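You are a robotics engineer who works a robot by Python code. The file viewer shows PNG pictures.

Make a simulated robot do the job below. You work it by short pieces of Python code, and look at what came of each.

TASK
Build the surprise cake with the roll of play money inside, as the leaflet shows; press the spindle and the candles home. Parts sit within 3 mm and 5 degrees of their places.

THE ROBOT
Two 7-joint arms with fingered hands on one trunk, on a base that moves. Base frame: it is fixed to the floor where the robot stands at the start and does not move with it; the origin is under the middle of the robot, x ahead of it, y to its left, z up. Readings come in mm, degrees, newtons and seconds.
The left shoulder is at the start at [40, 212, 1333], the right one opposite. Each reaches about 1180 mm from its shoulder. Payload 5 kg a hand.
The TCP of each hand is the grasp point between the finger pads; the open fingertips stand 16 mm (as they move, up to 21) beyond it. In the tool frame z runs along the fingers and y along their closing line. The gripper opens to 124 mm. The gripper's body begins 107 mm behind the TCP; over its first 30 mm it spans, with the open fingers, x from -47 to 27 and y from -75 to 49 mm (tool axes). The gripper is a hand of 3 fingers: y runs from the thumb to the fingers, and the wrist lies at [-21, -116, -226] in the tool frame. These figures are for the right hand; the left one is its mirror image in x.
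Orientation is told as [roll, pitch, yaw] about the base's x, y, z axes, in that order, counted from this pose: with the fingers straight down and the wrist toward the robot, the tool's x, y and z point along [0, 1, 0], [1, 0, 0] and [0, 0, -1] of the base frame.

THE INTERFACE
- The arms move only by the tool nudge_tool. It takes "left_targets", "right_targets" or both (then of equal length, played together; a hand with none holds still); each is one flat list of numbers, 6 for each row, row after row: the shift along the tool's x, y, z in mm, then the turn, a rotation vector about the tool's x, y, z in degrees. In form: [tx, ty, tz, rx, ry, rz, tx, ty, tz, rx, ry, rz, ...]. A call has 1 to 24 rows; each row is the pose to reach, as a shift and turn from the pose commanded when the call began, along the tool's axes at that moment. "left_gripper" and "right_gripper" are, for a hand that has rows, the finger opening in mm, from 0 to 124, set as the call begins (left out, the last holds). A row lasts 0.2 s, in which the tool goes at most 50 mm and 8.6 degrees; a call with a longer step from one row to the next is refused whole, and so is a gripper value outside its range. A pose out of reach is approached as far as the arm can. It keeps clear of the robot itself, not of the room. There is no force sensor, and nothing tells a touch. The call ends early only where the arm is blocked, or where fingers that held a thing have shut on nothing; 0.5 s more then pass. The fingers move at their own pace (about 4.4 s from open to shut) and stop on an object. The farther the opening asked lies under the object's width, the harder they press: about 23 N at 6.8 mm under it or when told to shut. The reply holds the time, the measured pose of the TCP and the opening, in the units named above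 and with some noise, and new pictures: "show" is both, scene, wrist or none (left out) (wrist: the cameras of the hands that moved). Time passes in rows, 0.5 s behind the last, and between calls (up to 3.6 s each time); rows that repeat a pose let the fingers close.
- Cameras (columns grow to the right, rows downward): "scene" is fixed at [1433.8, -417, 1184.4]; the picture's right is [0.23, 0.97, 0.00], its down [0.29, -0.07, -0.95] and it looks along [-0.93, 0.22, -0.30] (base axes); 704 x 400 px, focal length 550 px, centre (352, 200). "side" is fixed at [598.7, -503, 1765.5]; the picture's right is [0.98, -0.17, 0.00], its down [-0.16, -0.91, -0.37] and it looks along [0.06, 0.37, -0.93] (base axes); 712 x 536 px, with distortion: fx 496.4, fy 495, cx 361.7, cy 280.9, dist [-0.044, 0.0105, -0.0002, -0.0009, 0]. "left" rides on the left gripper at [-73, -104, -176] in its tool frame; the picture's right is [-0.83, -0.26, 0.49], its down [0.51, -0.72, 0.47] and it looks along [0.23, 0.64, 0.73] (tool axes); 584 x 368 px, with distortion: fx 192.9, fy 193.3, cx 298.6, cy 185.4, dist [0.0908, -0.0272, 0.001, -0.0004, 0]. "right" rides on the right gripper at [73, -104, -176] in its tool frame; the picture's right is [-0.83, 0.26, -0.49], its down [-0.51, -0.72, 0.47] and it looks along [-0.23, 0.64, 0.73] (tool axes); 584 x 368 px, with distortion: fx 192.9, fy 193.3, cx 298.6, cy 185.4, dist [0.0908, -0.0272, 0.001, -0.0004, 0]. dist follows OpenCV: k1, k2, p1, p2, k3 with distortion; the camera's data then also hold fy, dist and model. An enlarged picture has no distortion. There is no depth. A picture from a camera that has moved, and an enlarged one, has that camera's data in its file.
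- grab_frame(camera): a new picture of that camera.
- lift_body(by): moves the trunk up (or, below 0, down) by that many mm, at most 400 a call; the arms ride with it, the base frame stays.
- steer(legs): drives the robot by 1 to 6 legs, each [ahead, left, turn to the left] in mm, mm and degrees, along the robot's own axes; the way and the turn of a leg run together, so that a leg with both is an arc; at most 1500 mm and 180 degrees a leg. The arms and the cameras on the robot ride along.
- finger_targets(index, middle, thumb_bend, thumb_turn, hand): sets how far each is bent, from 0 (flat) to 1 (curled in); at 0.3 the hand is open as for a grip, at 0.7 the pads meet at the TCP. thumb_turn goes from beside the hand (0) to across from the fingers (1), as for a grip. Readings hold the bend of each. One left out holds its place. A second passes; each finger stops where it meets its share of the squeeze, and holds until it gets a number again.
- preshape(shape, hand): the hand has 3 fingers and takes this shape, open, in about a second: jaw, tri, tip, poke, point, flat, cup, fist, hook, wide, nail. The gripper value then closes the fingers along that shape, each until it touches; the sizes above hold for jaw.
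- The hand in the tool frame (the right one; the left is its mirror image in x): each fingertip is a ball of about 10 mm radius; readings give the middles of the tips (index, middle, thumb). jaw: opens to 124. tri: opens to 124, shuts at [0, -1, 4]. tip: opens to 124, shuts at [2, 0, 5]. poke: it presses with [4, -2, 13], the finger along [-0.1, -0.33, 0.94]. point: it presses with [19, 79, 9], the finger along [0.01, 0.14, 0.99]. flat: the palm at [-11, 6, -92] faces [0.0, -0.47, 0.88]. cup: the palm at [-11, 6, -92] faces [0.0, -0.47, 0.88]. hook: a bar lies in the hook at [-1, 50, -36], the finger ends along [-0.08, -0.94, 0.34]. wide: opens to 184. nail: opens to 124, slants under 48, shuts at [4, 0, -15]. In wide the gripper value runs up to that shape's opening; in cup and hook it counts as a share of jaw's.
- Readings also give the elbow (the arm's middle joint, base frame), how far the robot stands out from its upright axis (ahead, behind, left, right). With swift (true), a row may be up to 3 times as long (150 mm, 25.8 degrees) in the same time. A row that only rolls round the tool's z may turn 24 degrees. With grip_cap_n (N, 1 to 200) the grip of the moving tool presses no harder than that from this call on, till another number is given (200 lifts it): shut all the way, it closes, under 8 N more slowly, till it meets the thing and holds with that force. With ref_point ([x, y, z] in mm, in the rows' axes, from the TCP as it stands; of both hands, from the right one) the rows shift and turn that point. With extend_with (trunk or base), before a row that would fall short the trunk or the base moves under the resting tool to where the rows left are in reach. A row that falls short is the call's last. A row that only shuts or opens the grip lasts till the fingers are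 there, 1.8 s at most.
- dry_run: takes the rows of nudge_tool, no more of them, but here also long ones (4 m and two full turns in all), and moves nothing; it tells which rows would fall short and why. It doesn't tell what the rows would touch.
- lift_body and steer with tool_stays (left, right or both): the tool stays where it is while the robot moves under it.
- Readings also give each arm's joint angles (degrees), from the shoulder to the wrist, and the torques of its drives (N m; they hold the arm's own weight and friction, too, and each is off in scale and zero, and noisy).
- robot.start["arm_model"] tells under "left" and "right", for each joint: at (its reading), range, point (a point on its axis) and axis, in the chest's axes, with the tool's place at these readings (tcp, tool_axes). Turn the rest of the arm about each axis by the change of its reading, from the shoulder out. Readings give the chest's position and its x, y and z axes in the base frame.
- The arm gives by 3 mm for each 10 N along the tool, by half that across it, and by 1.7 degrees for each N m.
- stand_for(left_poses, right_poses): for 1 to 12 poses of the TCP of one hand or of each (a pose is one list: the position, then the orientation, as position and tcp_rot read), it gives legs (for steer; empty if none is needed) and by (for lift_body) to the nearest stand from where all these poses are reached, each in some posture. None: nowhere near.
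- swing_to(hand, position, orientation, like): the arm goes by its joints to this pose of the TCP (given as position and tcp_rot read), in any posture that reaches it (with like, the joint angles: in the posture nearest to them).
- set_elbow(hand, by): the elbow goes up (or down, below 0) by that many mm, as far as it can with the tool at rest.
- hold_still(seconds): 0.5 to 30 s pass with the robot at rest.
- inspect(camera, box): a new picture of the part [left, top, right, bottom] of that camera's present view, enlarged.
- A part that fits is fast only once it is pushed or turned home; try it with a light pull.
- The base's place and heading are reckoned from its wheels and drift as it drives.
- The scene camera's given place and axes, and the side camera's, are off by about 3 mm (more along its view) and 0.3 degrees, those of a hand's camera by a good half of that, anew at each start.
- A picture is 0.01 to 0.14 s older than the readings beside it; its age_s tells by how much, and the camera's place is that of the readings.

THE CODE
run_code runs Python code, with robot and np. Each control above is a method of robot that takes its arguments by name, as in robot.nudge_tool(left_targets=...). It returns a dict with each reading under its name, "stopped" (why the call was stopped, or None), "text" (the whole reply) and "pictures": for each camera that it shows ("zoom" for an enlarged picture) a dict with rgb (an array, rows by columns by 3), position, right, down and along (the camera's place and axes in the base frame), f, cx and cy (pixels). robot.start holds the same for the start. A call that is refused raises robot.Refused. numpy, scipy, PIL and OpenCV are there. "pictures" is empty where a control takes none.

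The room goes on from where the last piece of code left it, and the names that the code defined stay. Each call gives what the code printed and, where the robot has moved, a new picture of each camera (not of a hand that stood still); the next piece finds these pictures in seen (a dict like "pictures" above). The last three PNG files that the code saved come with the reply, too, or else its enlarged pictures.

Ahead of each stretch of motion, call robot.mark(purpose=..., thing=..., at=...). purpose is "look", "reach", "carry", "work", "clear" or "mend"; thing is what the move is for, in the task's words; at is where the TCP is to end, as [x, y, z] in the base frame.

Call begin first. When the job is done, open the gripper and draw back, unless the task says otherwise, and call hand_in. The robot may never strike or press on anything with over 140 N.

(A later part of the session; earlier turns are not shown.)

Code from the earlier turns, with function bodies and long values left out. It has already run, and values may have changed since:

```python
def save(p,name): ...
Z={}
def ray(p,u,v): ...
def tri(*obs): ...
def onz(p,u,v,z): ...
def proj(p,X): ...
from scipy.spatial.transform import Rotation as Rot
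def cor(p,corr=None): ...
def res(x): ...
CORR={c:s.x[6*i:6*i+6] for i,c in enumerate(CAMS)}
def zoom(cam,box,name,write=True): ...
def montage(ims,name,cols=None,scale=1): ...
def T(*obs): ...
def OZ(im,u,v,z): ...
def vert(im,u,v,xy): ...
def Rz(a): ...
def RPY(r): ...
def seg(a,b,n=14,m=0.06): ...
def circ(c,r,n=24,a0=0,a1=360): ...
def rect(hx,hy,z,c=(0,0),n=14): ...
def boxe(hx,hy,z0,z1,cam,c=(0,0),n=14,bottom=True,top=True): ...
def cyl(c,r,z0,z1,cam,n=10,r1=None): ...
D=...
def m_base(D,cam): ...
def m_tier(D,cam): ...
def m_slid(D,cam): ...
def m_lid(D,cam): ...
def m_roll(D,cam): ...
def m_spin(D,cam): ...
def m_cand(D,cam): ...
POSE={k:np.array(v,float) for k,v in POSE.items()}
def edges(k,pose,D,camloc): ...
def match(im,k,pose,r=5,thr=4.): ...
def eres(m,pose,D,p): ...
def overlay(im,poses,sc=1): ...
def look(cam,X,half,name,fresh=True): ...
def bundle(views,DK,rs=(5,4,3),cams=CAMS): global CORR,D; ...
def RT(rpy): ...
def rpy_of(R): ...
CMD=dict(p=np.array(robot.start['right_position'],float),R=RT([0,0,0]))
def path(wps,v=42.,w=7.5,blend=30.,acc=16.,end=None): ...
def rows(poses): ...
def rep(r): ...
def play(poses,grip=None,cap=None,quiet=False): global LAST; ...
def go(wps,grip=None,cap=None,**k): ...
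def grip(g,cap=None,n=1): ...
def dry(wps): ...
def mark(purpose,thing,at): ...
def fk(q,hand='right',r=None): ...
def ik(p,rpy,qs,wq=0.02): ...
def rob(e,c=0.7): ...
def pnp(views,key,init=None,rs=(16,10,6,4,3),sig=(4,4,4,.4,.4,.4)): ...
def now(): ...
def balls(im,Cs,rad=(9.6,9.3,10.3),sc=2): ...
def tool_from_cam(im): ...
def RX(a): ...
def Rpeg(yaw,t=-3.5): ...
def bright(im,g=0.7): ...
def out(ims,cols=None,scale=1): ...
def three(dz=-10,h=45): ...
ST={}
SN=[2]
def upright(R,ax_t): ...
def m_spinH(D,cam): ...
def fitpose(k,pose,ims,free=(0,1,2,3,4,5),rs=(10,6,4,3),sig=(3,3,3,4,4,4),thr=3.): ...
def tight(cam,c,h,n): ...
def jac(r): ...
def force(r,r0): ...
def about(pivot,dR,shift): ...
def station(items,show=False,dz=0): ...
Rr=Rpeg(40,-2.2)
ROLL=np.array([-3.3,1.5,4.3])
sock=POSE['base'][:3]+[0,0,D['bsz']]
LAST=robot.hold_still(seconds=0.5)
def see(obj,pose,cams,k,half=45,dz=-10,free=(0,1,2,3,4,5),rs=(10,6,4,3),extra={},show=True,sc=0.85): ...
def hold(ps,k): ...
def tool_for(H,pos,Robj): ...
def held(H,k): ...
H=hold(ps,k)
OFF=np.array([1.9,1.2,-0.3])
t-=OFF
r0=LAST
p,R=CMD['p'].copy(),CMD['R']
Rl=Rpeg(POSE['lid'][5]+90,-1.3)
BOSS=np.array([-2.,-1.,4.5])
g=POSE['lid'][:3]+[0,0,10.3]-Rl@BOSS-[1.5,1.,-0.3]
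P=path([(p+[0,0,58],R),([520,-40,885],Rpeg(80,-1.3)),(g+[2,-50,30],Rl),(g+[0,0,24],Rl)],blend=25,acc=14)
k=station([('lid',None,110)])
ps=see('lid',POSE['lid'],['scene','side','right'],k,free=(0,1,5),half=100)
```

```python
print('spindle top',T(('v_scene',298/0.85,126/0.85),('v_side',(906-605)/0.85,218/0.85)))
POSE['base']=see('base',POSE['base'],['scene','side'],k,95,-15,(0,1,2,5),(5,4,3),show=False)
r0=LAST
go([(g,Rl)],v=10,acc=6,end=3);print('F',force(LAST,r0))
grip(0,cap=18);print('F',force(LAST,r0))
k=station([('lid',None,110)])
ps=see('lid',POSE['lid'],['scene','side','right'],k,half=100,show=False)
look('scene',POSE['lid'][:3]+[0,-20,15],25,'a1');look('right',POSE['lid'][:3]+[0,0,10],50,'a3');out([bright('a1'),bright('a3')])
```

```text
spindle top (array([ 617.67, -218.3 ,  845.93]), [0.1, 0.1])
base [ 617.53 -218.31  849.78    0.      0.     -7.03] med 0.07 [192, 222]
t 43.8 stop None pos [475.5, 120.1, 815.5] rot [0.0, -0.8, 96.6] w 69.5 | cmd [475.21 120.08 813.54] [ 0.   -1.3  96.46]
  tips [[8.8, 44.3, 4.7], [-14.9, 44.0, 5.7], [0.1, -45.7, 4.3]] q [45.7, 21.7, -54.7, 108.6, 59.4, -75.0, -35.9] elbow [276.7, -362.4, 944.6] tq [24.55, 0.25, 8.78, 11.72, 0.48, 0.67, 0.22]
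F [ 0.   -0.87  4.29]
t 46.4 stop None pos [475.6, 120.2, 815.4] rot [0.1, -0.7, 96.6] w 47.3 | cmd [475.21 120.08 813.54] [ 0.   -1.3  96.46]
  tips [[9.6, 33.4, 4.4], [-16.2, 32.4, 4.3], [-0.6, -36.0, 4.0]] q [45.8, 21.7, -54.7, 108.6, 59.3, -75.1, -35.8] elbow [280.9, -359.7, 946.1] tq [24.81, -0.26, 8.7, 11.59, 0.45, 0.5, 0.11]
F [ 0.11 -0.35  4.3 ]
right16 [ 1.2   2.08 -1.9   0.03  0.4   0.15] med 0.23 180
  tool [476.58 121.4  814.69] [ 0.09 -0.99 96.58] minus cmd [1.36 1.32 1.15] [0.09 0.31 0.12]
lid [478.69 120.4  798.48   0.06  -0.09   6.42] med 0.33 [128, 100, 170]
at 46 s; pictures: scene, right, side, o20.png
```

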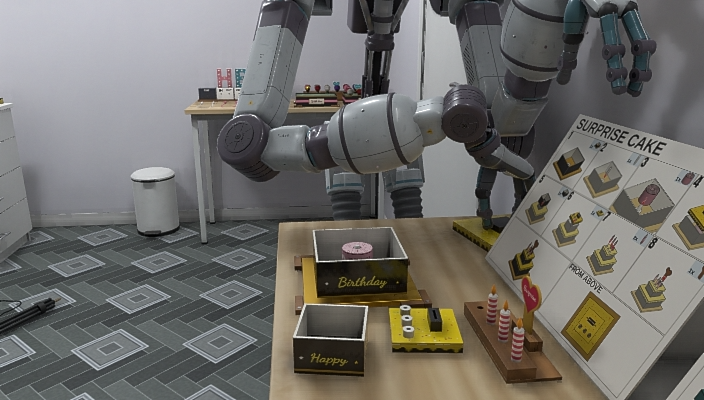

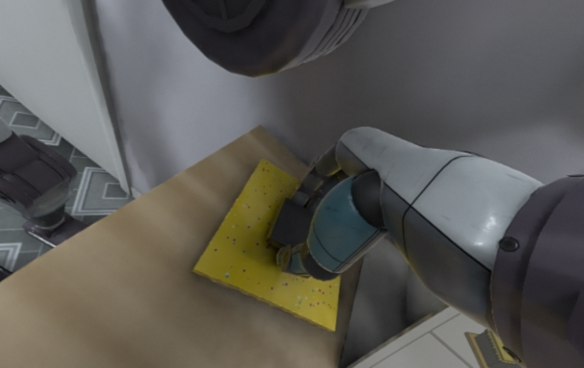

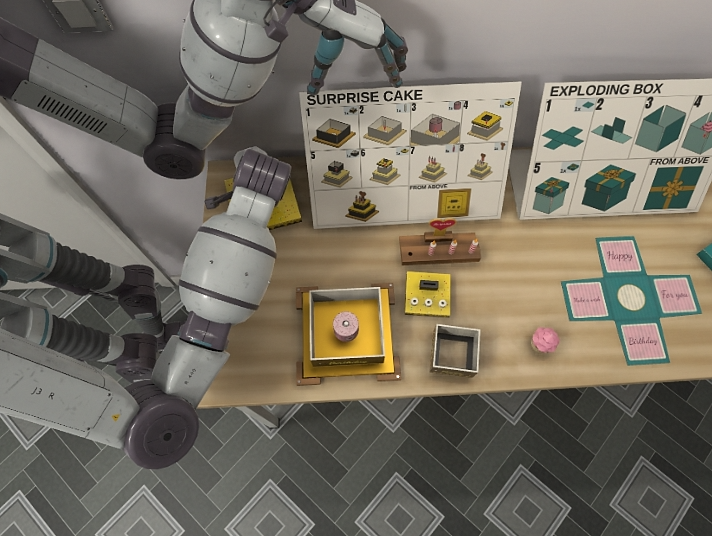

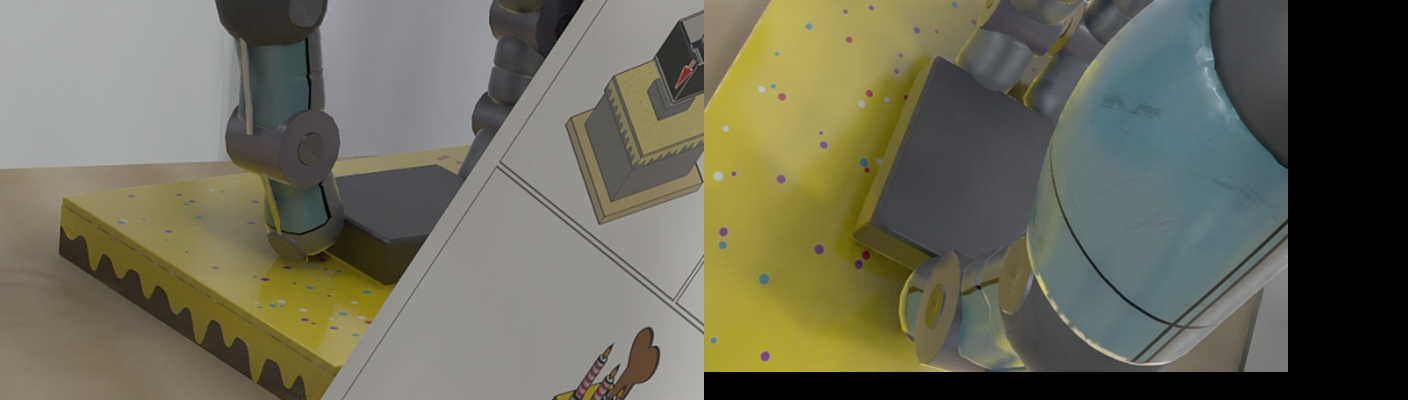

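```python
H=hold(ps,k);B=POSE['base']
t,R=tool_for(H,[B[0],B[1],B[2]+D['lh']+8],Rz(B[5]));t-=OFF
mark('carry','big lid',t-[0,0,24])
p=CMD['p'].copy()
play([(p+d,Rl) for d in np.array([[0,0,4],[0,0,10],[0,-3,17],[0,-9,23]])])
SN[0]+=1;kk=f'right{SN[0]}';CORR[kk]=np.array([0.8,0.5,-1.2,-0.1,0.15,0.])
ps=see('lid',POSE['lid']+[0,-9,21.5,0,0,0],['scene','side'],kk,half=100)
assert LAST['right_width']>44 and abs(ps[2]-820)<3 and np.abs(ps[3:5]).max()<3
go([([484,30,868],Rl),([510,-40,915],Rpeg(93,-1.2)),(t+[0,0,20],R),(t,R)],blend=30,acc=10,end=6,v=36)
k=station([('slid',None,60),('c1',POSE['c1'][:3]+[0,0,20],50),('c2',POSE['c2'][:3]+[0,0,20],50)])
ps=see('lid',held(H,k),['scene','side','right'],k,half=105,extra={'base':B})
```

```text
t 47.6 stop None pos [473.8, 110.4, 837.1] rot [-0.1, -1.3, 96.8] w 46.6 | cmd [475.21 111.08 836.54] [ 0.   -1.3  96.46]
  tips [[9.6, 33.4, 4.4], [-16.2, 32.4, 4.3], [-0.6, -36.0, 4.0]] q [46.3, 22.8, -53.6, 111.0, 60.9, -76.3, -34.9] elbow [284.0, -370.1, 954.6] tq [27.27, -0.44, 10.45, 13.96, 0.97, 0.99, 0.13]
lid [478.33 110.62 819.81   0.88   0.02   6.65] med 0.28 [148, 94]
t 51.0 stop None pos [612.8, -218.8, 893.3] rot [0.2, -0.8, 83.3] w 46.6 | cmd [ 613.83 -218.04  893.11] [ 0.18 -0.93 83.13]
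  tips [[9.6, 33.4, 4.4], [-16.2, 32.4, 4.3], [-0.6, -36.0, 4.0]] q [46.2, 46.5, -32.8, 102.2, 84.0, -77.6, -51.7] elbow [234.2, -545.4, 1050.3] tq [29.17, 17.01, 13.64, 9.98, 1.09, 0.77, 0.27]
right18 [-0.07  1.08 -1.21 -0.17  0.15  0.09] med 0.17 115
  tool [ 614.67 -217.66  892.56] [ 0.28 -0.82 83.36] minus cmd [ 0.84  0.37 -0.54] [0.1  0.11 0.23]
lid [ 616.55 -219.43  875.96    0.36    0.3    -6.58] med 0.39 [216, 100, 166]
at 51 s; pictures: scene, right, side, o21.png, o22.png
```

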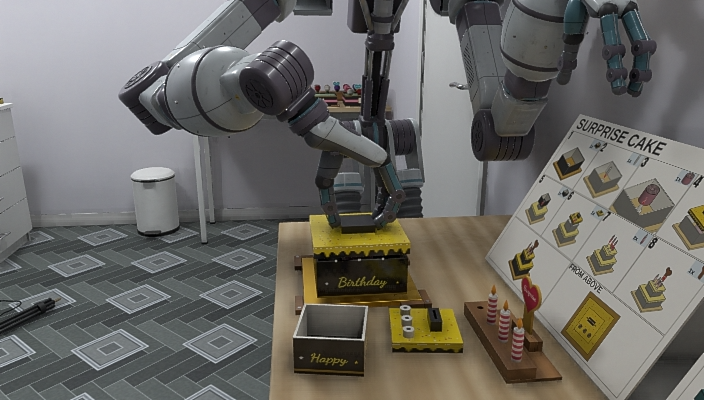

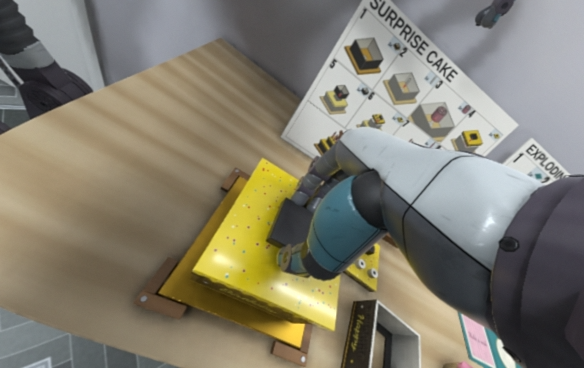

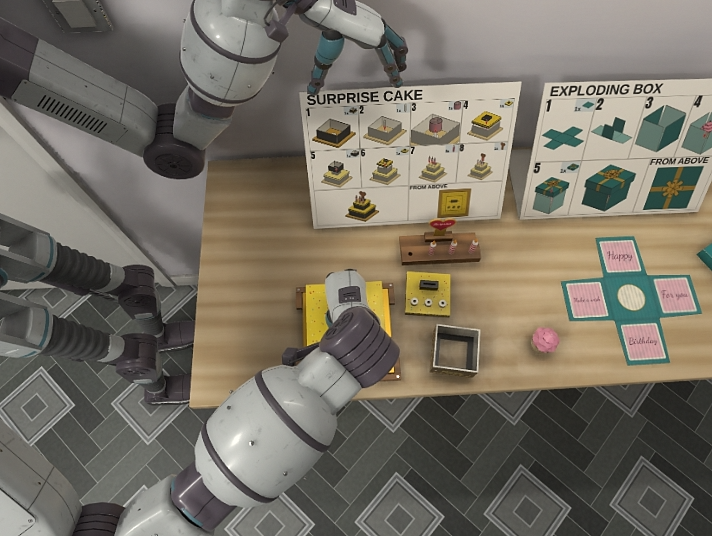

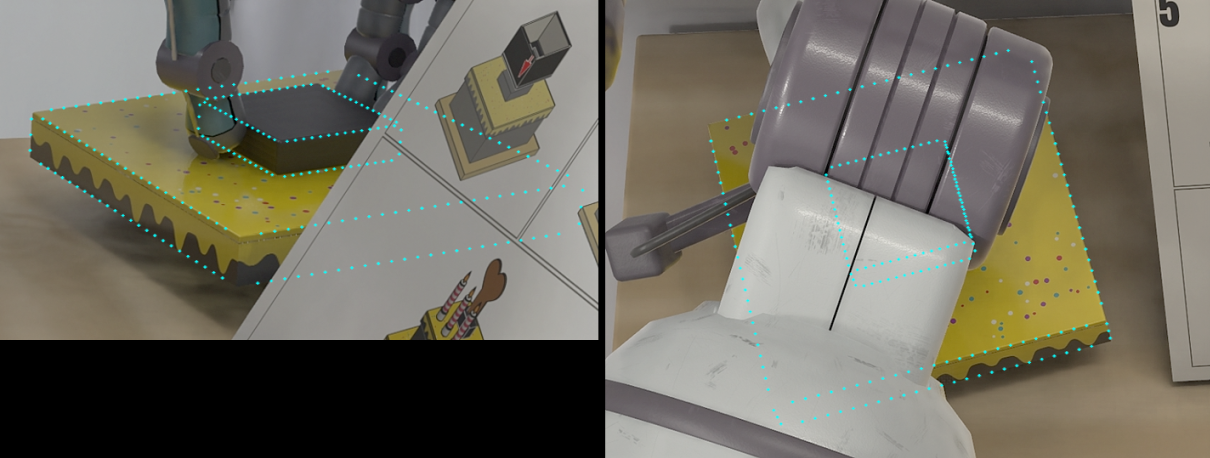

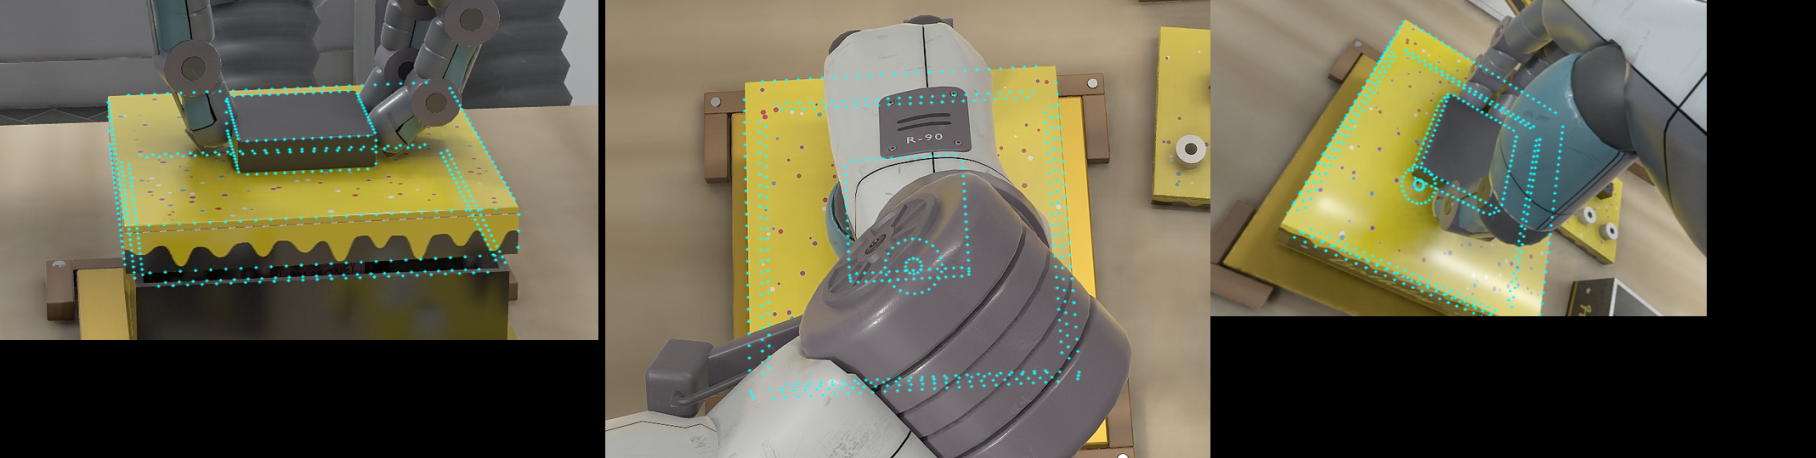

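```python
def toward(ps,target,yaw):
    return about(ps[:3],Rz(yaw)@RPY(ps[3:]).T,np.array(target)-ps[:3])
p,R=toward(ps,[B[0],B[1],B[2]+D['lh']+2],B[5])
play([(p+[0,0,2],R),(p,R)])
RACK=[('slid',None,60),('c1',POSE['c1'][:3]+[0,0,20],50),('tier',None,60)]
k=station(RACK)
ps=see('lid',[B[0],B[1],B[2]+D['lh']+2,0,0,B[5]],['scene','side','right'],k,half=95,rs=(5,4,3),sc=1)
fitpose('lid',ps,['v_scene','v_side'],rs=(3,3));
```

```text
t 51.9 stop None pos [615.0, -217.0, 887.1] rot [-0.4, -0.8, 82.7] w 46.6 | cmd [ 614.75 -216.8   887.72] [-0.12 -0.57 82.69]
  tips [[9.6, 33.4, 4.4], [-16.2, 32.4, 4.3], [-0.6, -36.0, 4.0]] q [45.8, 46.4, -32.9, 102.3, 83.0, -76.6, -51.3] elbow [236.1, -546.4, 1047.8] tq [28.47, 17.17, 14.29, 9.73, 0.94, 0.83, 0.25]
right19 [ 1.59  0.48 -1.47 -0.16  0.06 -0.  ] med 0.14 196
  tool [ 616.47 -216.24  887.97] [-0.27 -0.6  82.64] minus cmd [1.72 0.55 0.25] [-0.14 -0.04 -0.05]
lid [ 618.61 -218.13  871.07    0.3    -0.31   -7.4 ] med 0.5 [214, 91, 156]
lid [ 618.89 -218.31  871.18    0.3    -0.32   -7.31] med 0.32 [215, 92]
at 52 s; pictures: scene, right, side
```

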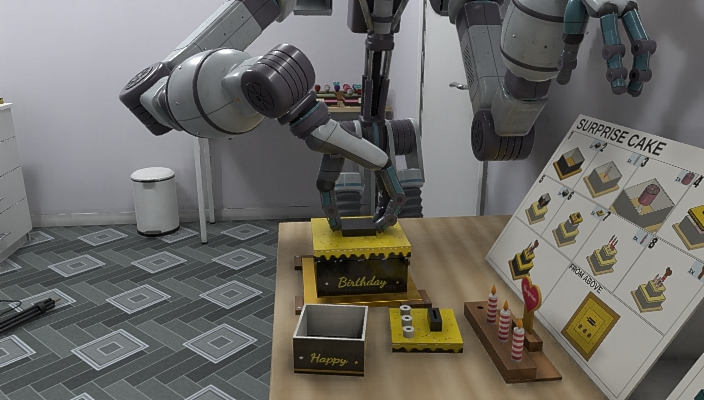

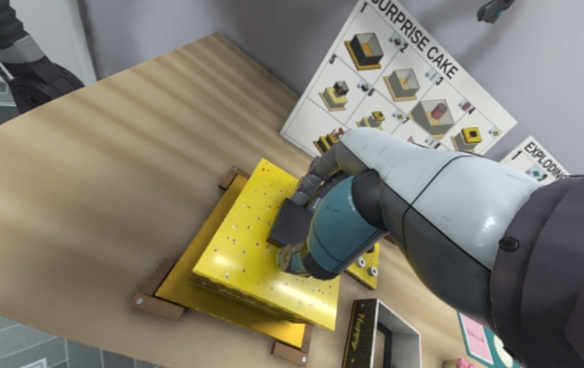

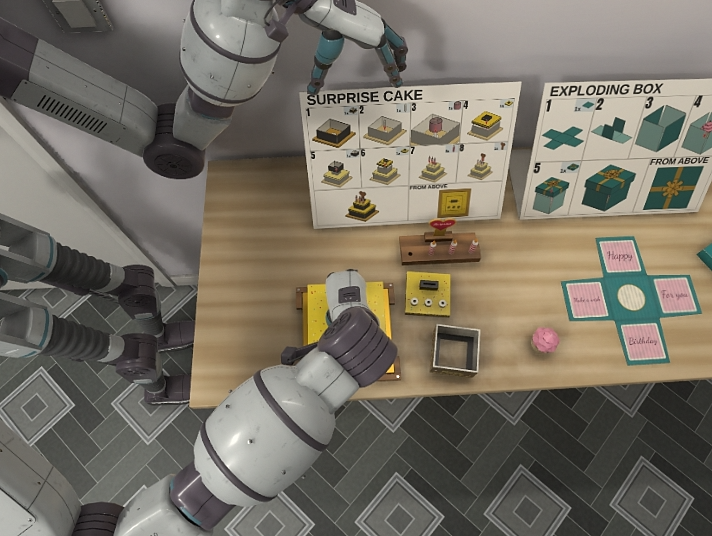

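```python
r0=LAST
p,R=about(ps[:3],RPY([-0.1,0.15,0.2]),[-0.9,0,0])
play([(p-[0,0,z],R) for z in(1.2,3.5,6.5)]);F=force(LAST,r0);print('F',F)
k=station(RACK)
ps=see('lid',[B[0],B[1],ps[2]-6.5,0,0,B[5]],['scene','side'],k,half=95,rs=(7,5,4,3),sc=1.2)
```

```text
t 52.9 stop None pos [613.6, -215.8, 880.7] rot [0.1, -0.2, 82.6] w 46.6 | cmd [ 613.89 -216.77  881.22] [ 0.01 -0.45 82.89]
  tips [[9.6, 33.4, 4.4], [-16.2, 32.4, 4.3], [-0.6, -36.0, 4.0]] q [45.7, 46.1, -33.4, 101.9, 82.6, -76.8, -51.3] elbow [234.6, -540.2, 1045.4] tq [28.65, 17.0, 13.55, 10.25, 1.04, 0.64, 0.21]
F [ 0.84 -0.1  -0.03]
right20 [ 0.67  0.68 -1.98 -0.06  0.14 -0.05] med 0.14 202
  tool [ 614.63 -215.77  881.05] [ 0.29 -0.22 82.79] minus cmd [ 0.75  1.   -0.17] [ 0.27  0.23 -0.1 ]
lid [ 617.08 -217.49  864.32   -0.28    0.21   -7.01] med 0.31 [211, 86]
at 53 s; pictures: scene, right, side, o24.png
```

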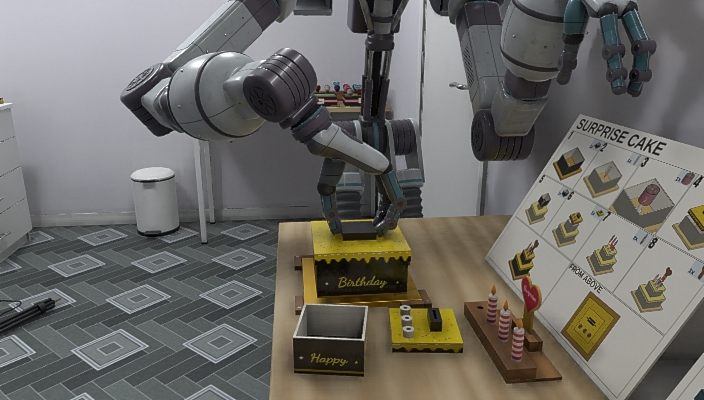

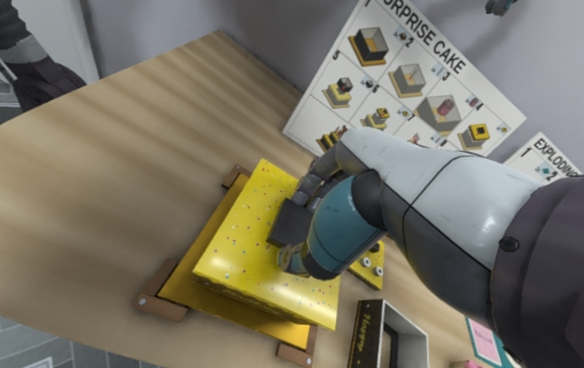

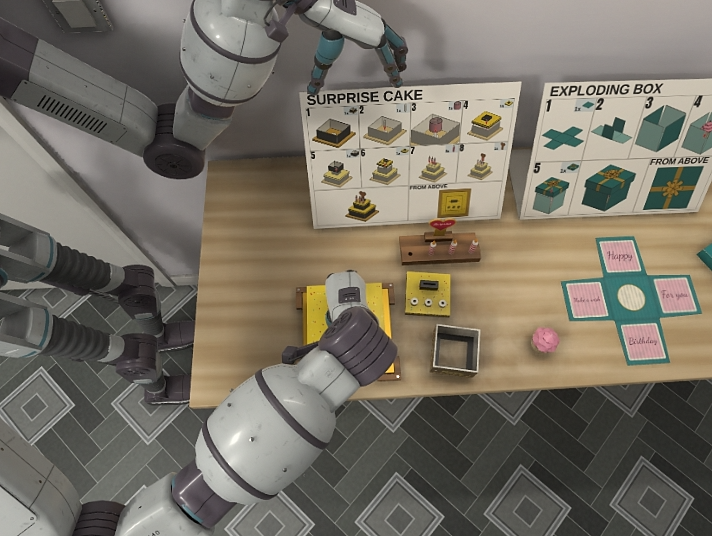

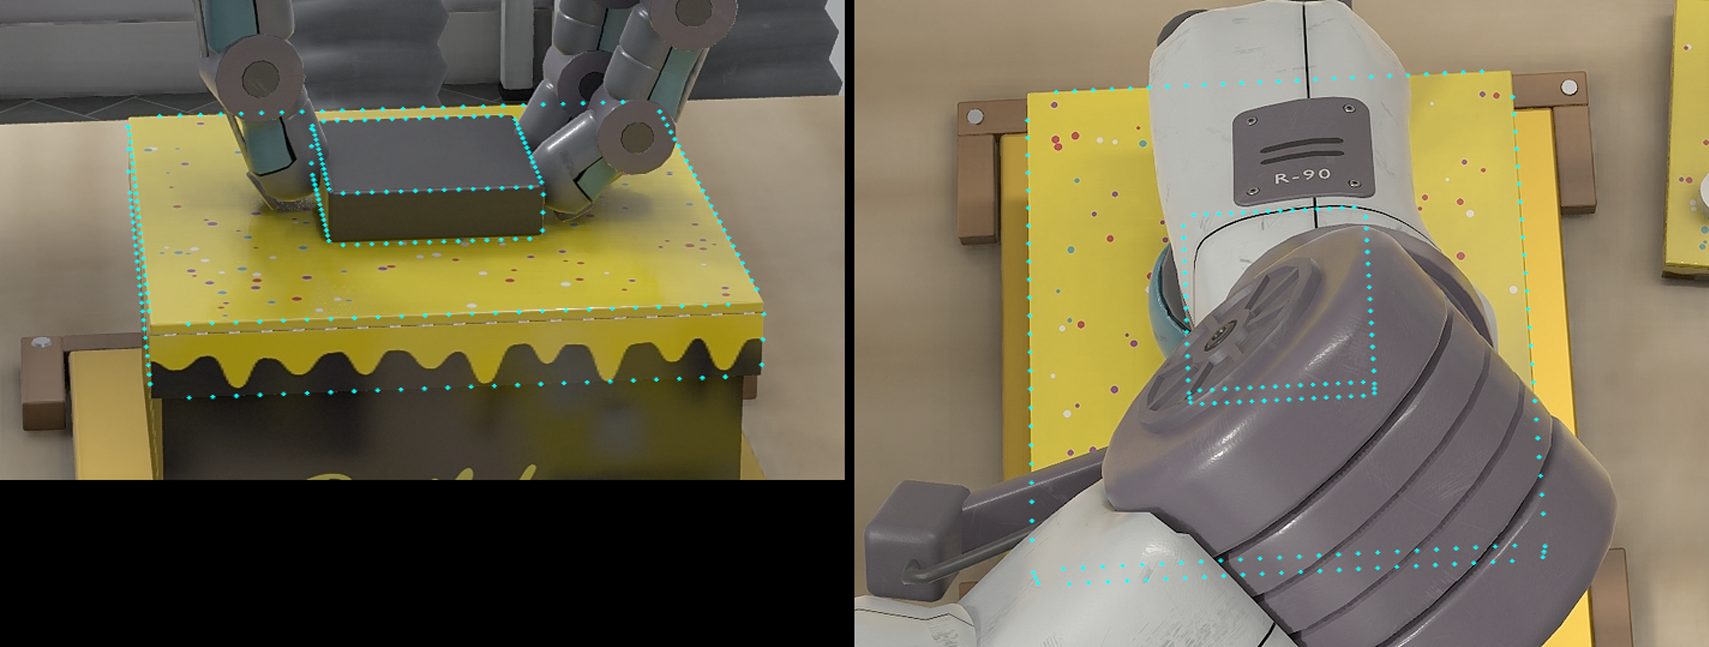

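```python
r0=LAST;p,R=CMD['p']+[0.2,-0.5,0],CMD['R']
play([(p-[0,0,z],R) for z in(3.5,7.5,10.5,12.5)]);F=force(LAST,r0);print('F',F)
ps=see('lid',[B[0],B[1],852.8,0,0,B[5]],['scene','side'],k,half=95,rs=(7,5,4,3),sc=1)
POSE['tier']=see('tier',POSE['tier'],['scene','side'],k,75,-25,(0,1,5),(6,4,3))
```

```text
t 53.9 stop None pos [613.8, -217.1, 869.9] rot [0.1, -0.3, 82.6] w 46.6 | cmd [ 614.09 -217.27  868.72] [ 0.01 -0.45 82.89]
  tips [[9.6, 33.4, 4.4], [-16.2, 32.4, 4.3], [-0.6, -36.0, 4.0]] q [45.2, 45.8, -33.6, 101.1, 82.3, -76.1, -52.2] elbow [232.3, -540.0, 1042.4] tq [27.43, 17.68, 13.82, 10.58, 0.9, 0.56, 0.32]
F [0.22 0.47 0.25]
lid [ 617.68 -217.89  852.81   -0.11    0.2    -7.21] med 0.35 [210, 88]
tier [ 820.47 -300.27  829.77    0.      0.    -17.78] med 0.1 [147, 156]
at 54 s; pictures: scene, right, side, o25.png, o26.png
```

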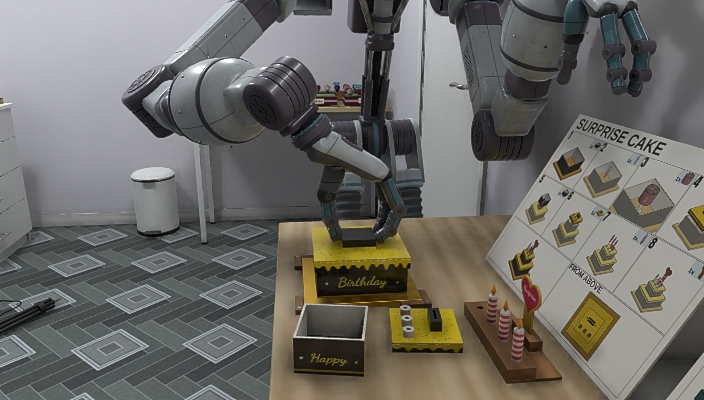

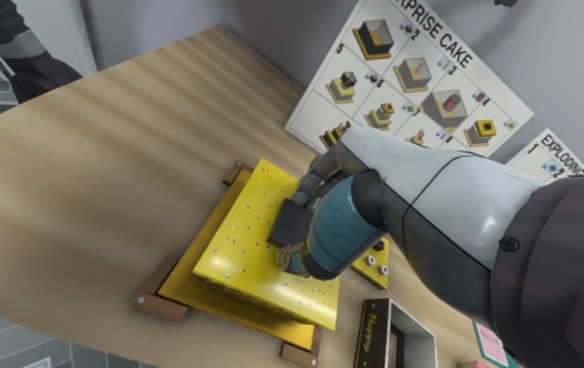

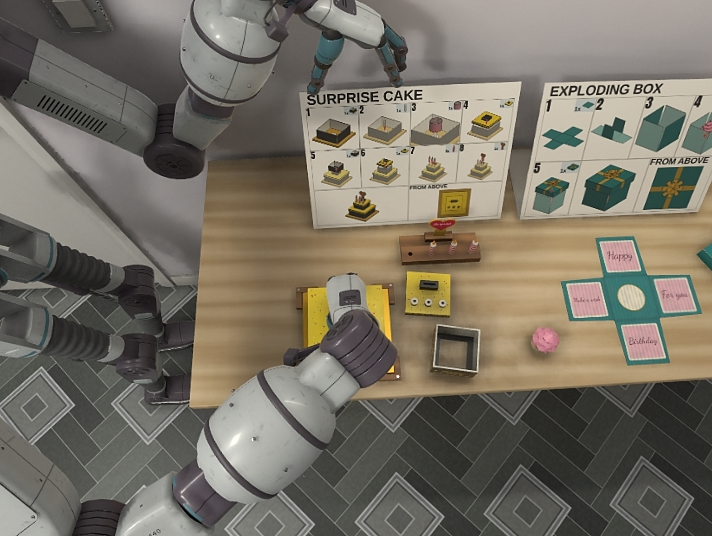

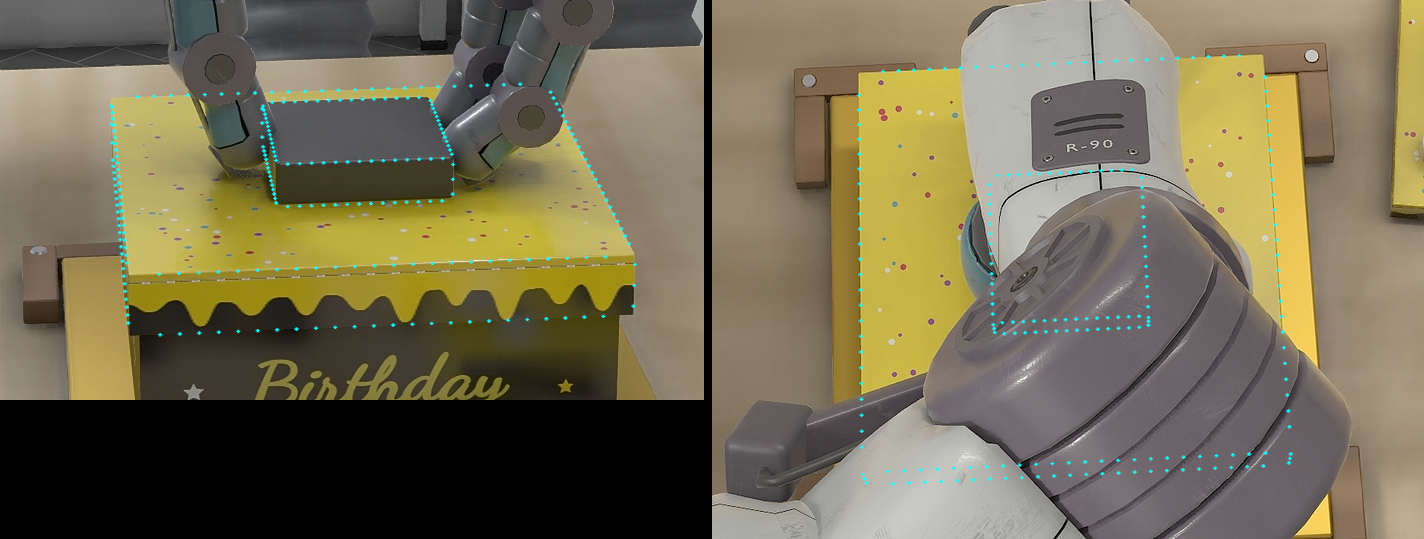

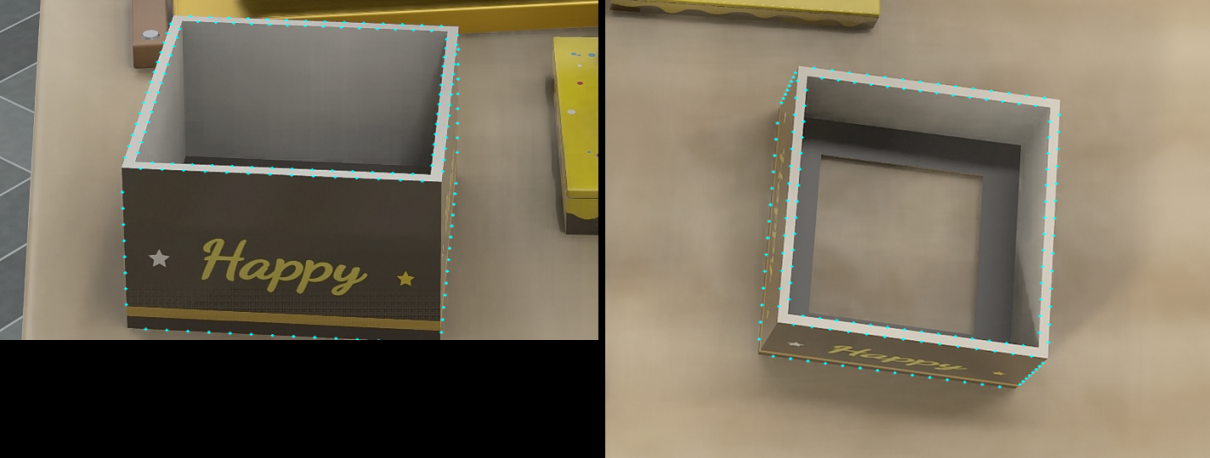

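```python
p,R=CMD['p'].copy(),CMD['R']
mark('clear','big lid',p+[0,0,35])
grip(62)
Tt=POSE['tier'];Rt=Rpeg(Tt[5]+90,-1.0);g=Tt[:3]-[0,0,14]-Rt@np.array([-2.,-1.,4.3])-OFF
mark('reach','upper tier',g)
P=path([(p+[0,0,42],R),(g+[-10,4,85],Rt),(g+[0,0,36],Rt)],blend=25,acc=12,end=9)
print(robot.dry_run(right_targets=rows(P))['text'][:40],len(P))
play(P,grip=106)
POSE['lid']=see('lid',ps,['scene','side'],k,half=95,rs=(6,4,3),show=False)
k=station([('slid',None,60),('c1',POSE['c1'][:3]+[0,0,20],50),('lid',None,100)])
POSE['tier']=see('tier',Tt,['scene','right'],k,85,-15,(0,1,5),(6,4,3))
```

```text
t 55.2 stop None pos [613.6, -217.0, 869.8] rot [0.1, -0.3, 82.6] w 62.7 | cmd [ 614.09 -217.27  868.72] [ 0.01 -0.45 82.89]
  tips [[9.0, 40.7, 5.5], [-15.3, 41.5, 5.3], [-0.1, -43.8, 4.0]] q [45.1, 45.8, -33.6, 101.1, 82.2, -76.1, -52.2] elbow [232.3, -540.0, 1042.4] tq [27.44, 17.63, 13.94, 10.1, 1.07, 0.61, 0.2]
every row is in reach
right fingertips a 11
t 57.9 stop None pos [816.9, -299.6, 856.9] rot [0.0, -0.9, 72.3] w 108.0 | cmd [ 816.95 -299.98  856.39] [-0.   -1.   72.22]
  tips [[7.5, 62.2, 5.0], [-16.2, 62.2, 4.5], [0.1, -64.3, 3.6]] q [63.4, 33.3, -33.7, 61.1, 80.5, -77.8, -66.7] elbow [358.8, -456.5, 1072.0] tq [39.99, 13.85, 11.28, 12.38, 1.05, 0.31, 0.34]
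lid [ 617.62 -217.81  852.57   -0.27    0.13   -7.06] med 0.29 [144, 188]
right21 [ 3.92  1.16 -0.5   0.01 -0.05 -0.03] med 0.28 438
  tool [ 819.03 -298.54  856.38] [ 0.3  -1.03 72.36] minus cmd [ 2.08  1.43 -0.01] [ 0.3  -0.03  0.15]
tier [ 820.43 -300.27  829.77    0.      0.    -17.81] med 0.15 [139, 108]
at 58 s; pictures: scene, right, side, o27.png
```

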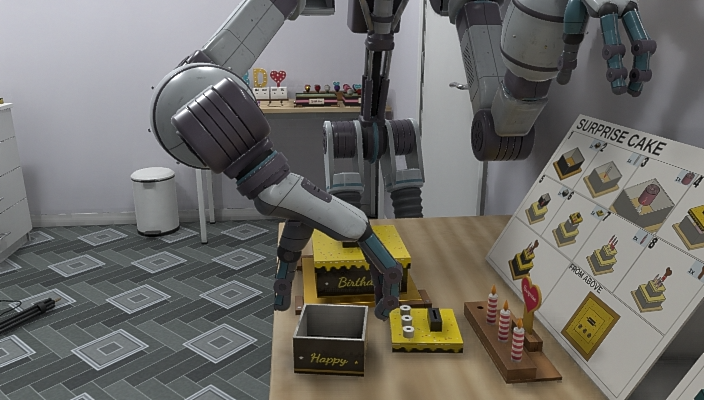

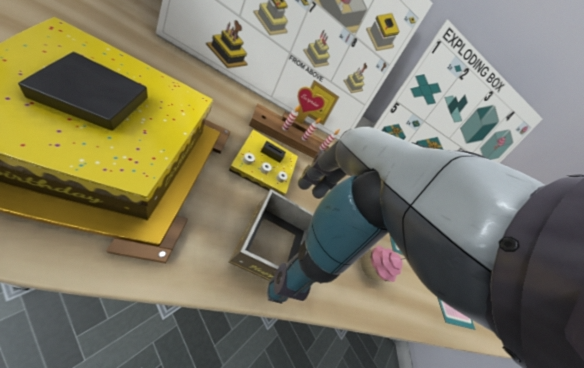

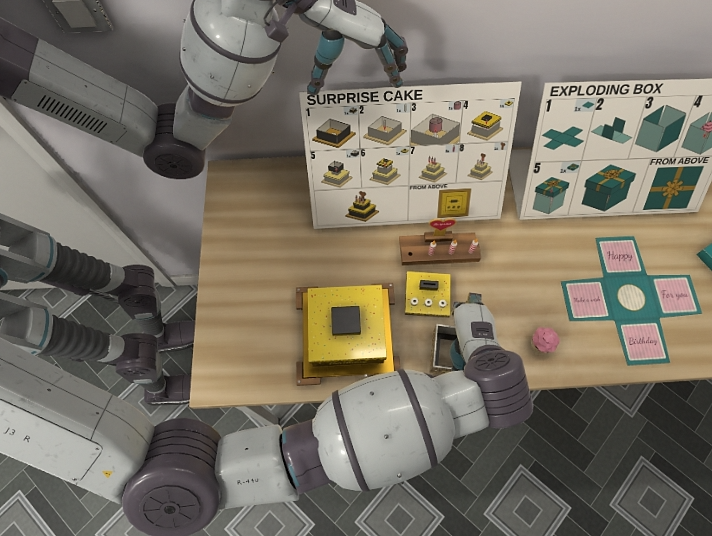

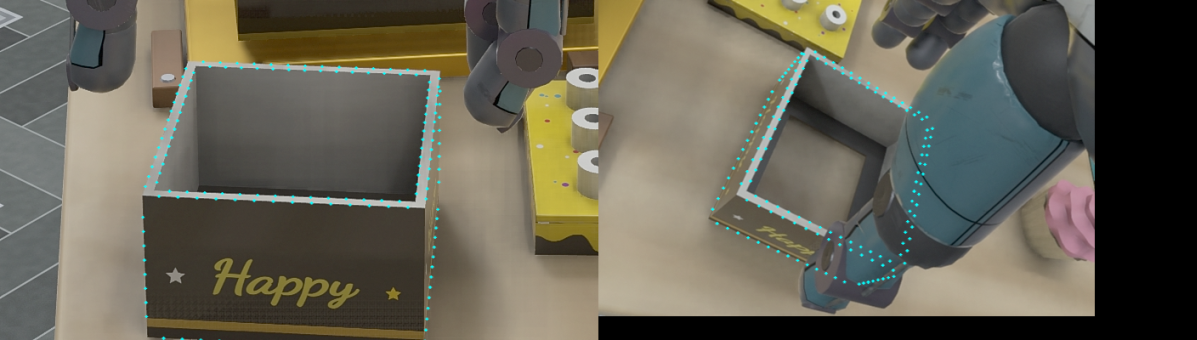

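```python
go([(g,Rt)],v=14,acc=8,end=6)
grip(0,cap=14)
k=station([('slid',None,60),('c1',POSE['c1'][:3]+[0,0,20],50),('lid',None,100)])
ps=see('tier',Tt,['scene','side','right'],k,85,-15,rs=(7,5,4,3),show=False)
assert 78<LAST['right_width']<90 and np.abs(ps[3:5]).max()<2
H=hold(ps,k);Ld=POSE['lid'];OFF=np.array([1.3,0.9,-0.2])
zt=Ld[2]+D['boh']+D['th']
t,R=tool_for(H,[Ld[0],Ld[1],zt+4],Rz(Ld[5]));t-=OFF
mark('carry','upper tier',t-[0,0,18])
go([(CMD['p']+[-5,2,125],CMD['R']),(t+[0,0,28],R),(t,R)],blend=40,acc=12,end=5,v=38)
RACK=[('slid',None,60),('c1',POSE['c1'][:3]+[0,0,20],50),('lid',None,110)]
k=station(RACK)
ps=see('tier',held(H,k),['scene','side','right'],k,half=80,dz=-30,rs=(7,5,4,3))
fitpose('tier',ps,['v_scene','v_side'],rs=(3,3));print(Ld)
```

```text
t 59.1 stop None pos [816.9, -301.0, 821.0] rot [0.1, -0.9, 72.3] w 108.0 | cmd [ 816.95 -299.98  820.39] [ 0.   -1.   72.22]
  tips [[7.5, 62.2, 5.0], [-16.2, 62.2, 4.5], [0.1, -64.3, 3.6]] q [62.4, 31.8, -33.8, 57.6, 80.1, -75.9, -69.8] elbow [359.6, -446.1, 1066.0] tq [40.83, 12.33, 10.27, 12.08, 1.21, 0.49, 0.24]
t 61.8 stop None pos [817.2, -301.2, 821.4] rot [0.0, -0.9, 72.3] w 82.4 | cmd [ 816.95 -299.98  820.39] [ 0.   -1.   72.22]
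  tips [[8.4, 45.8, 5.0], [-15.2, 47.0, 4.9], [-0.2, -54.4, 3.8]] q [62.4, 31.8, -33.8, 57.7, 80.1, -75.9, -69.8] elbow [359.6, -446.1, 1066.0] tq [40.87, 13.12, 10.48, 11.78, 1.36, 0.41, 0.19]
right22 [ 2.21  0.67 -1.01 -0.06 -0.05 -0.09] med 0.28 415
  tool [ 819.32 -298.47  820.19] [ 0.2  -0.94 72.35] minus cmd [ 2.37  1.51 -0.2 ] [0.2  0.06 0.13]
tier [ 820.26 -300.59  830.33    0.08    0.02  -18.04] med 0.33 [100, 71, 91]
t 65.0 stop None pos [615.4, -217.3, 910.2] rot [0.3, -0.8, 83.0] w 83.5 | cmd [ 615.   -216.82  910.51] [ 0.18 -0.86 83.33]
  tips [[8.4, 45.8, 5.0], [-15.2, 47.0, 4.9], [-0.2, -54.4, 3.8]] q [47.2, 46.4, -32.1, 103.0, 84.1, -78.9, -50.0] elbow [241.7, -546.9, 1051.9] tq [28.38, 16.25, 13.05, 10.37, 0.95, 0.9, 0.11]
right23 [ 0.58  2.19 -1.37 -0.13  0.12 -0.16] med 0.22 222
  tool [ 617.24 -216.31  909.73] [ 0.31 -0.77 83.12] minus cmd [ 2.24  0.52 -0.78] [ 0.13  0.09 -0.21]
tier [ 618.34 -217.8   919.88    0.13    0.28   -7.37] med 0.27 [116, 55, 85]
tier [ 618.29 -217.76  919.86    0.14    0.3    -7.41] med 0.15 [116, 55]
[ 617.62 -217.81  852.57   -0.27    0.13   -7.06]
at 65 s; pictures: scene, right, side, o28.png
```

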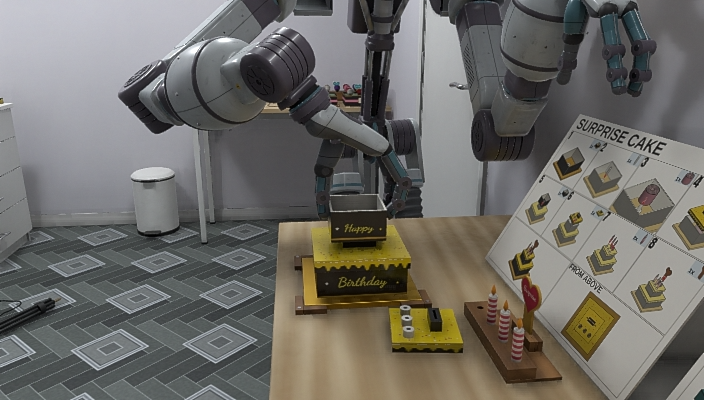

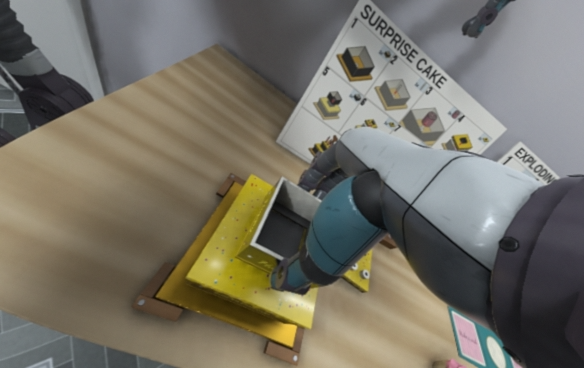

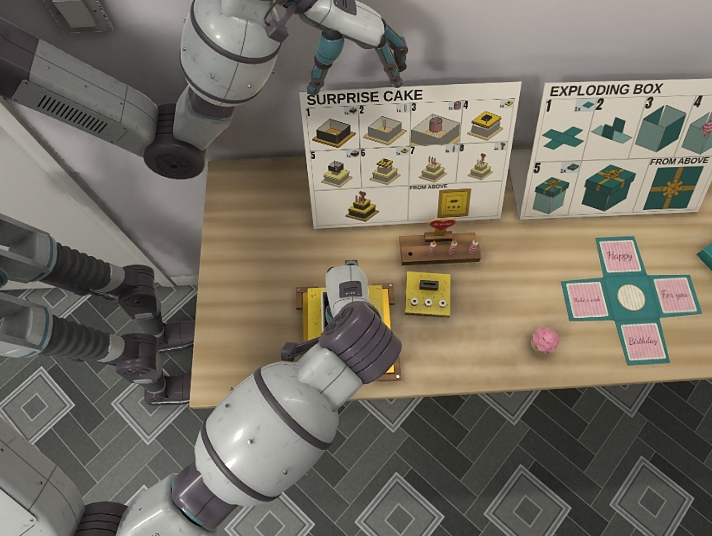

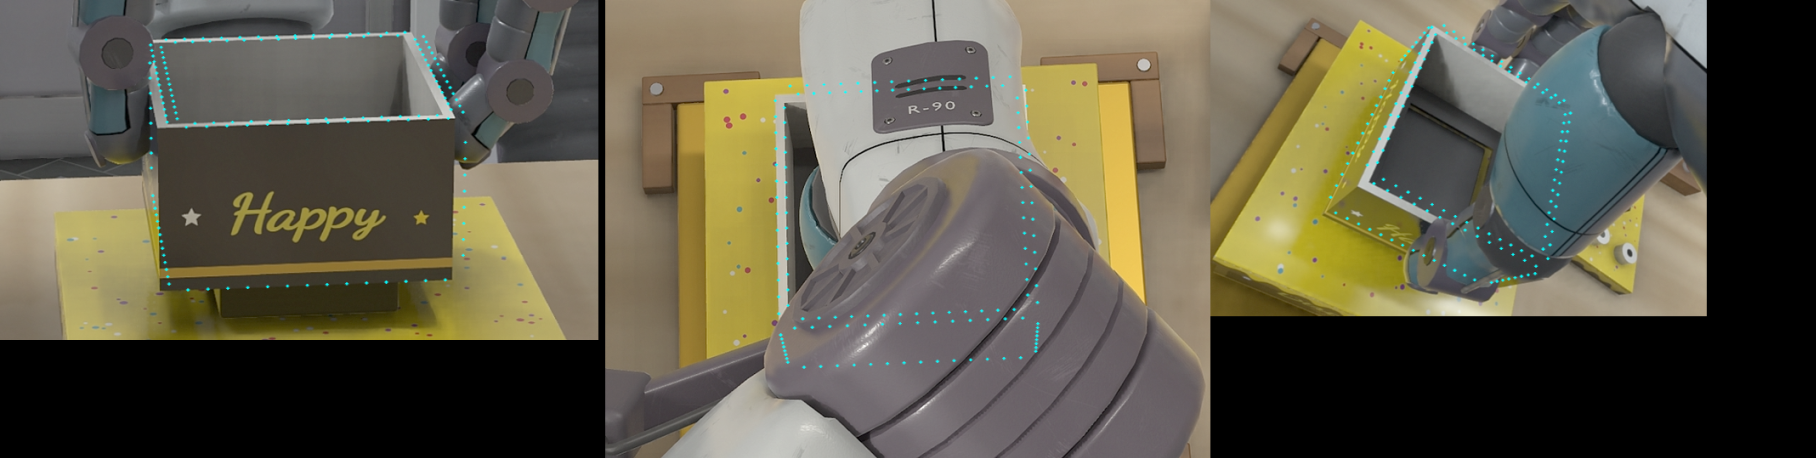

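```python
import io,contextlib
def score(k,pose,ims): return sum(float(np.sum(np.exp(-0.5*(match(im,k,pose,3,3.)['off']/0.8)**2))) for im in ims)
def multifit(k,pose,ims,free=(0,1,2,3,4,5),st=3.):
    res=[]
    for dx,dy in[(0,0),(st,0),(-st,0),(0,st),(0,-st),(st,st),(-st,-st),(st,-st),(-st,st)]:
        with contextlib.redirect_stdout(io.StringIO()): q=fitpose(k,np.array(pose)+[dx,dy,0,0,0,0],ims,free,(6,4,3))
        res.append((score(k,q,ims),q))
    res.sort(key=lambda a:-a[0]);print(k,'best',res[0][1],[round(s) for s,_ in res]);return res[0][1]
def see(obj,pose,cams,k,half=45,dz=-10,free=(0,1,2,3,4,5),rs=None,extra={},show=True,sc=0.85):
    ims=[]
    for c in cams:
        n='v_'+c;look(c,np.array(pose[:3])+[0,0,dz],half*(0.65 if c=='scene' else 1),n);ims.append(n)
        if c=='right': Z[n]['cam']=k
    ps=multifit(obj,pose,ims,free)
    if show: out([bright(overlay(i,{obj:ps,**extra})) for i in ims],min(3,len(ims)),sc)
    return ps
ps=see('tier',ps,['scene','side','right'],k,half=75,dz=-32,sc=0.95)
print('bottom',ps[:3]+RPY(ps[3:])@[0,0,-50])
see('lid',Ld,['scene','side'],k,half=100,free=(0,1,5),show=False);
```

```text
tier best [ 617.98 -220.92  919.86    0.13    0.28   -7.39] [231, 185, 181, 181, 158, 153, 139, 133, 110]
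bottom [ 617.76 -220.77  869.86]
lid best [ 617.58 -217.86  852.57   -0.27    0.13   -7.1 ] [166, 166, 166, 114, 107, 106, 103, 103, 88]
at 65 s; pictures: none, as the robot has not moved
```

```python
p,R=about(ps[:3]-[0,0,50],RPY([-0.1,-0.1,0.25]),[-0.1,2.7,-1.5])
play([((p+CMD['p'])/2,R),(p,R)])
k=station(RACK)
ps=see('tier',ps+[0,2.7,-1.5,0,0,0],['scene','side','right'],k,half=75,dz=-32,sc=0.85)
print('bottom',ps[:3]+RPY(ps[3:])@[0,0,-50])
```

```text
t 65.8 stop None pos [615.4, -213.6, 908.8] rot [0.2, -0.7, 83.5] w 83.5 | cmd [ 614.81 -214.06  909.  ] [ 0.07 -0.77 83.58]
  tips [[8.4, 45.8, 5.0], [-15.2, 47.0, 4.9], [-0.2, -54.4, 3.8]] q [47.3, 46.1, -32.3, 103.0, 84.1, -79.1, -50.3] elbow [241.2, -545.8, 1051.4] tq [29.91, 16.98, 14.89, 8.41, 1.14, 0.75, 0.3]
right24 [ 1.69  1.41 -1.44 -0.08 -0.09 -0.02] med 0.3 238
  tool [ 616.69 -213.48  909.16] [ 0.52 -0.72 83.63] minus cmd [1.89 0.58 0.16] [0.45 0.05 0.05]
tier best [ 617.55 -218.11  918.48    0.14    0.28   -6.88] [232, 193, 168, 168, 167, 165, 158, 145, 138]
bottom [ 617.32 -217.96  868.48]
at 66 s; pictures: scene, side, o30.png
```

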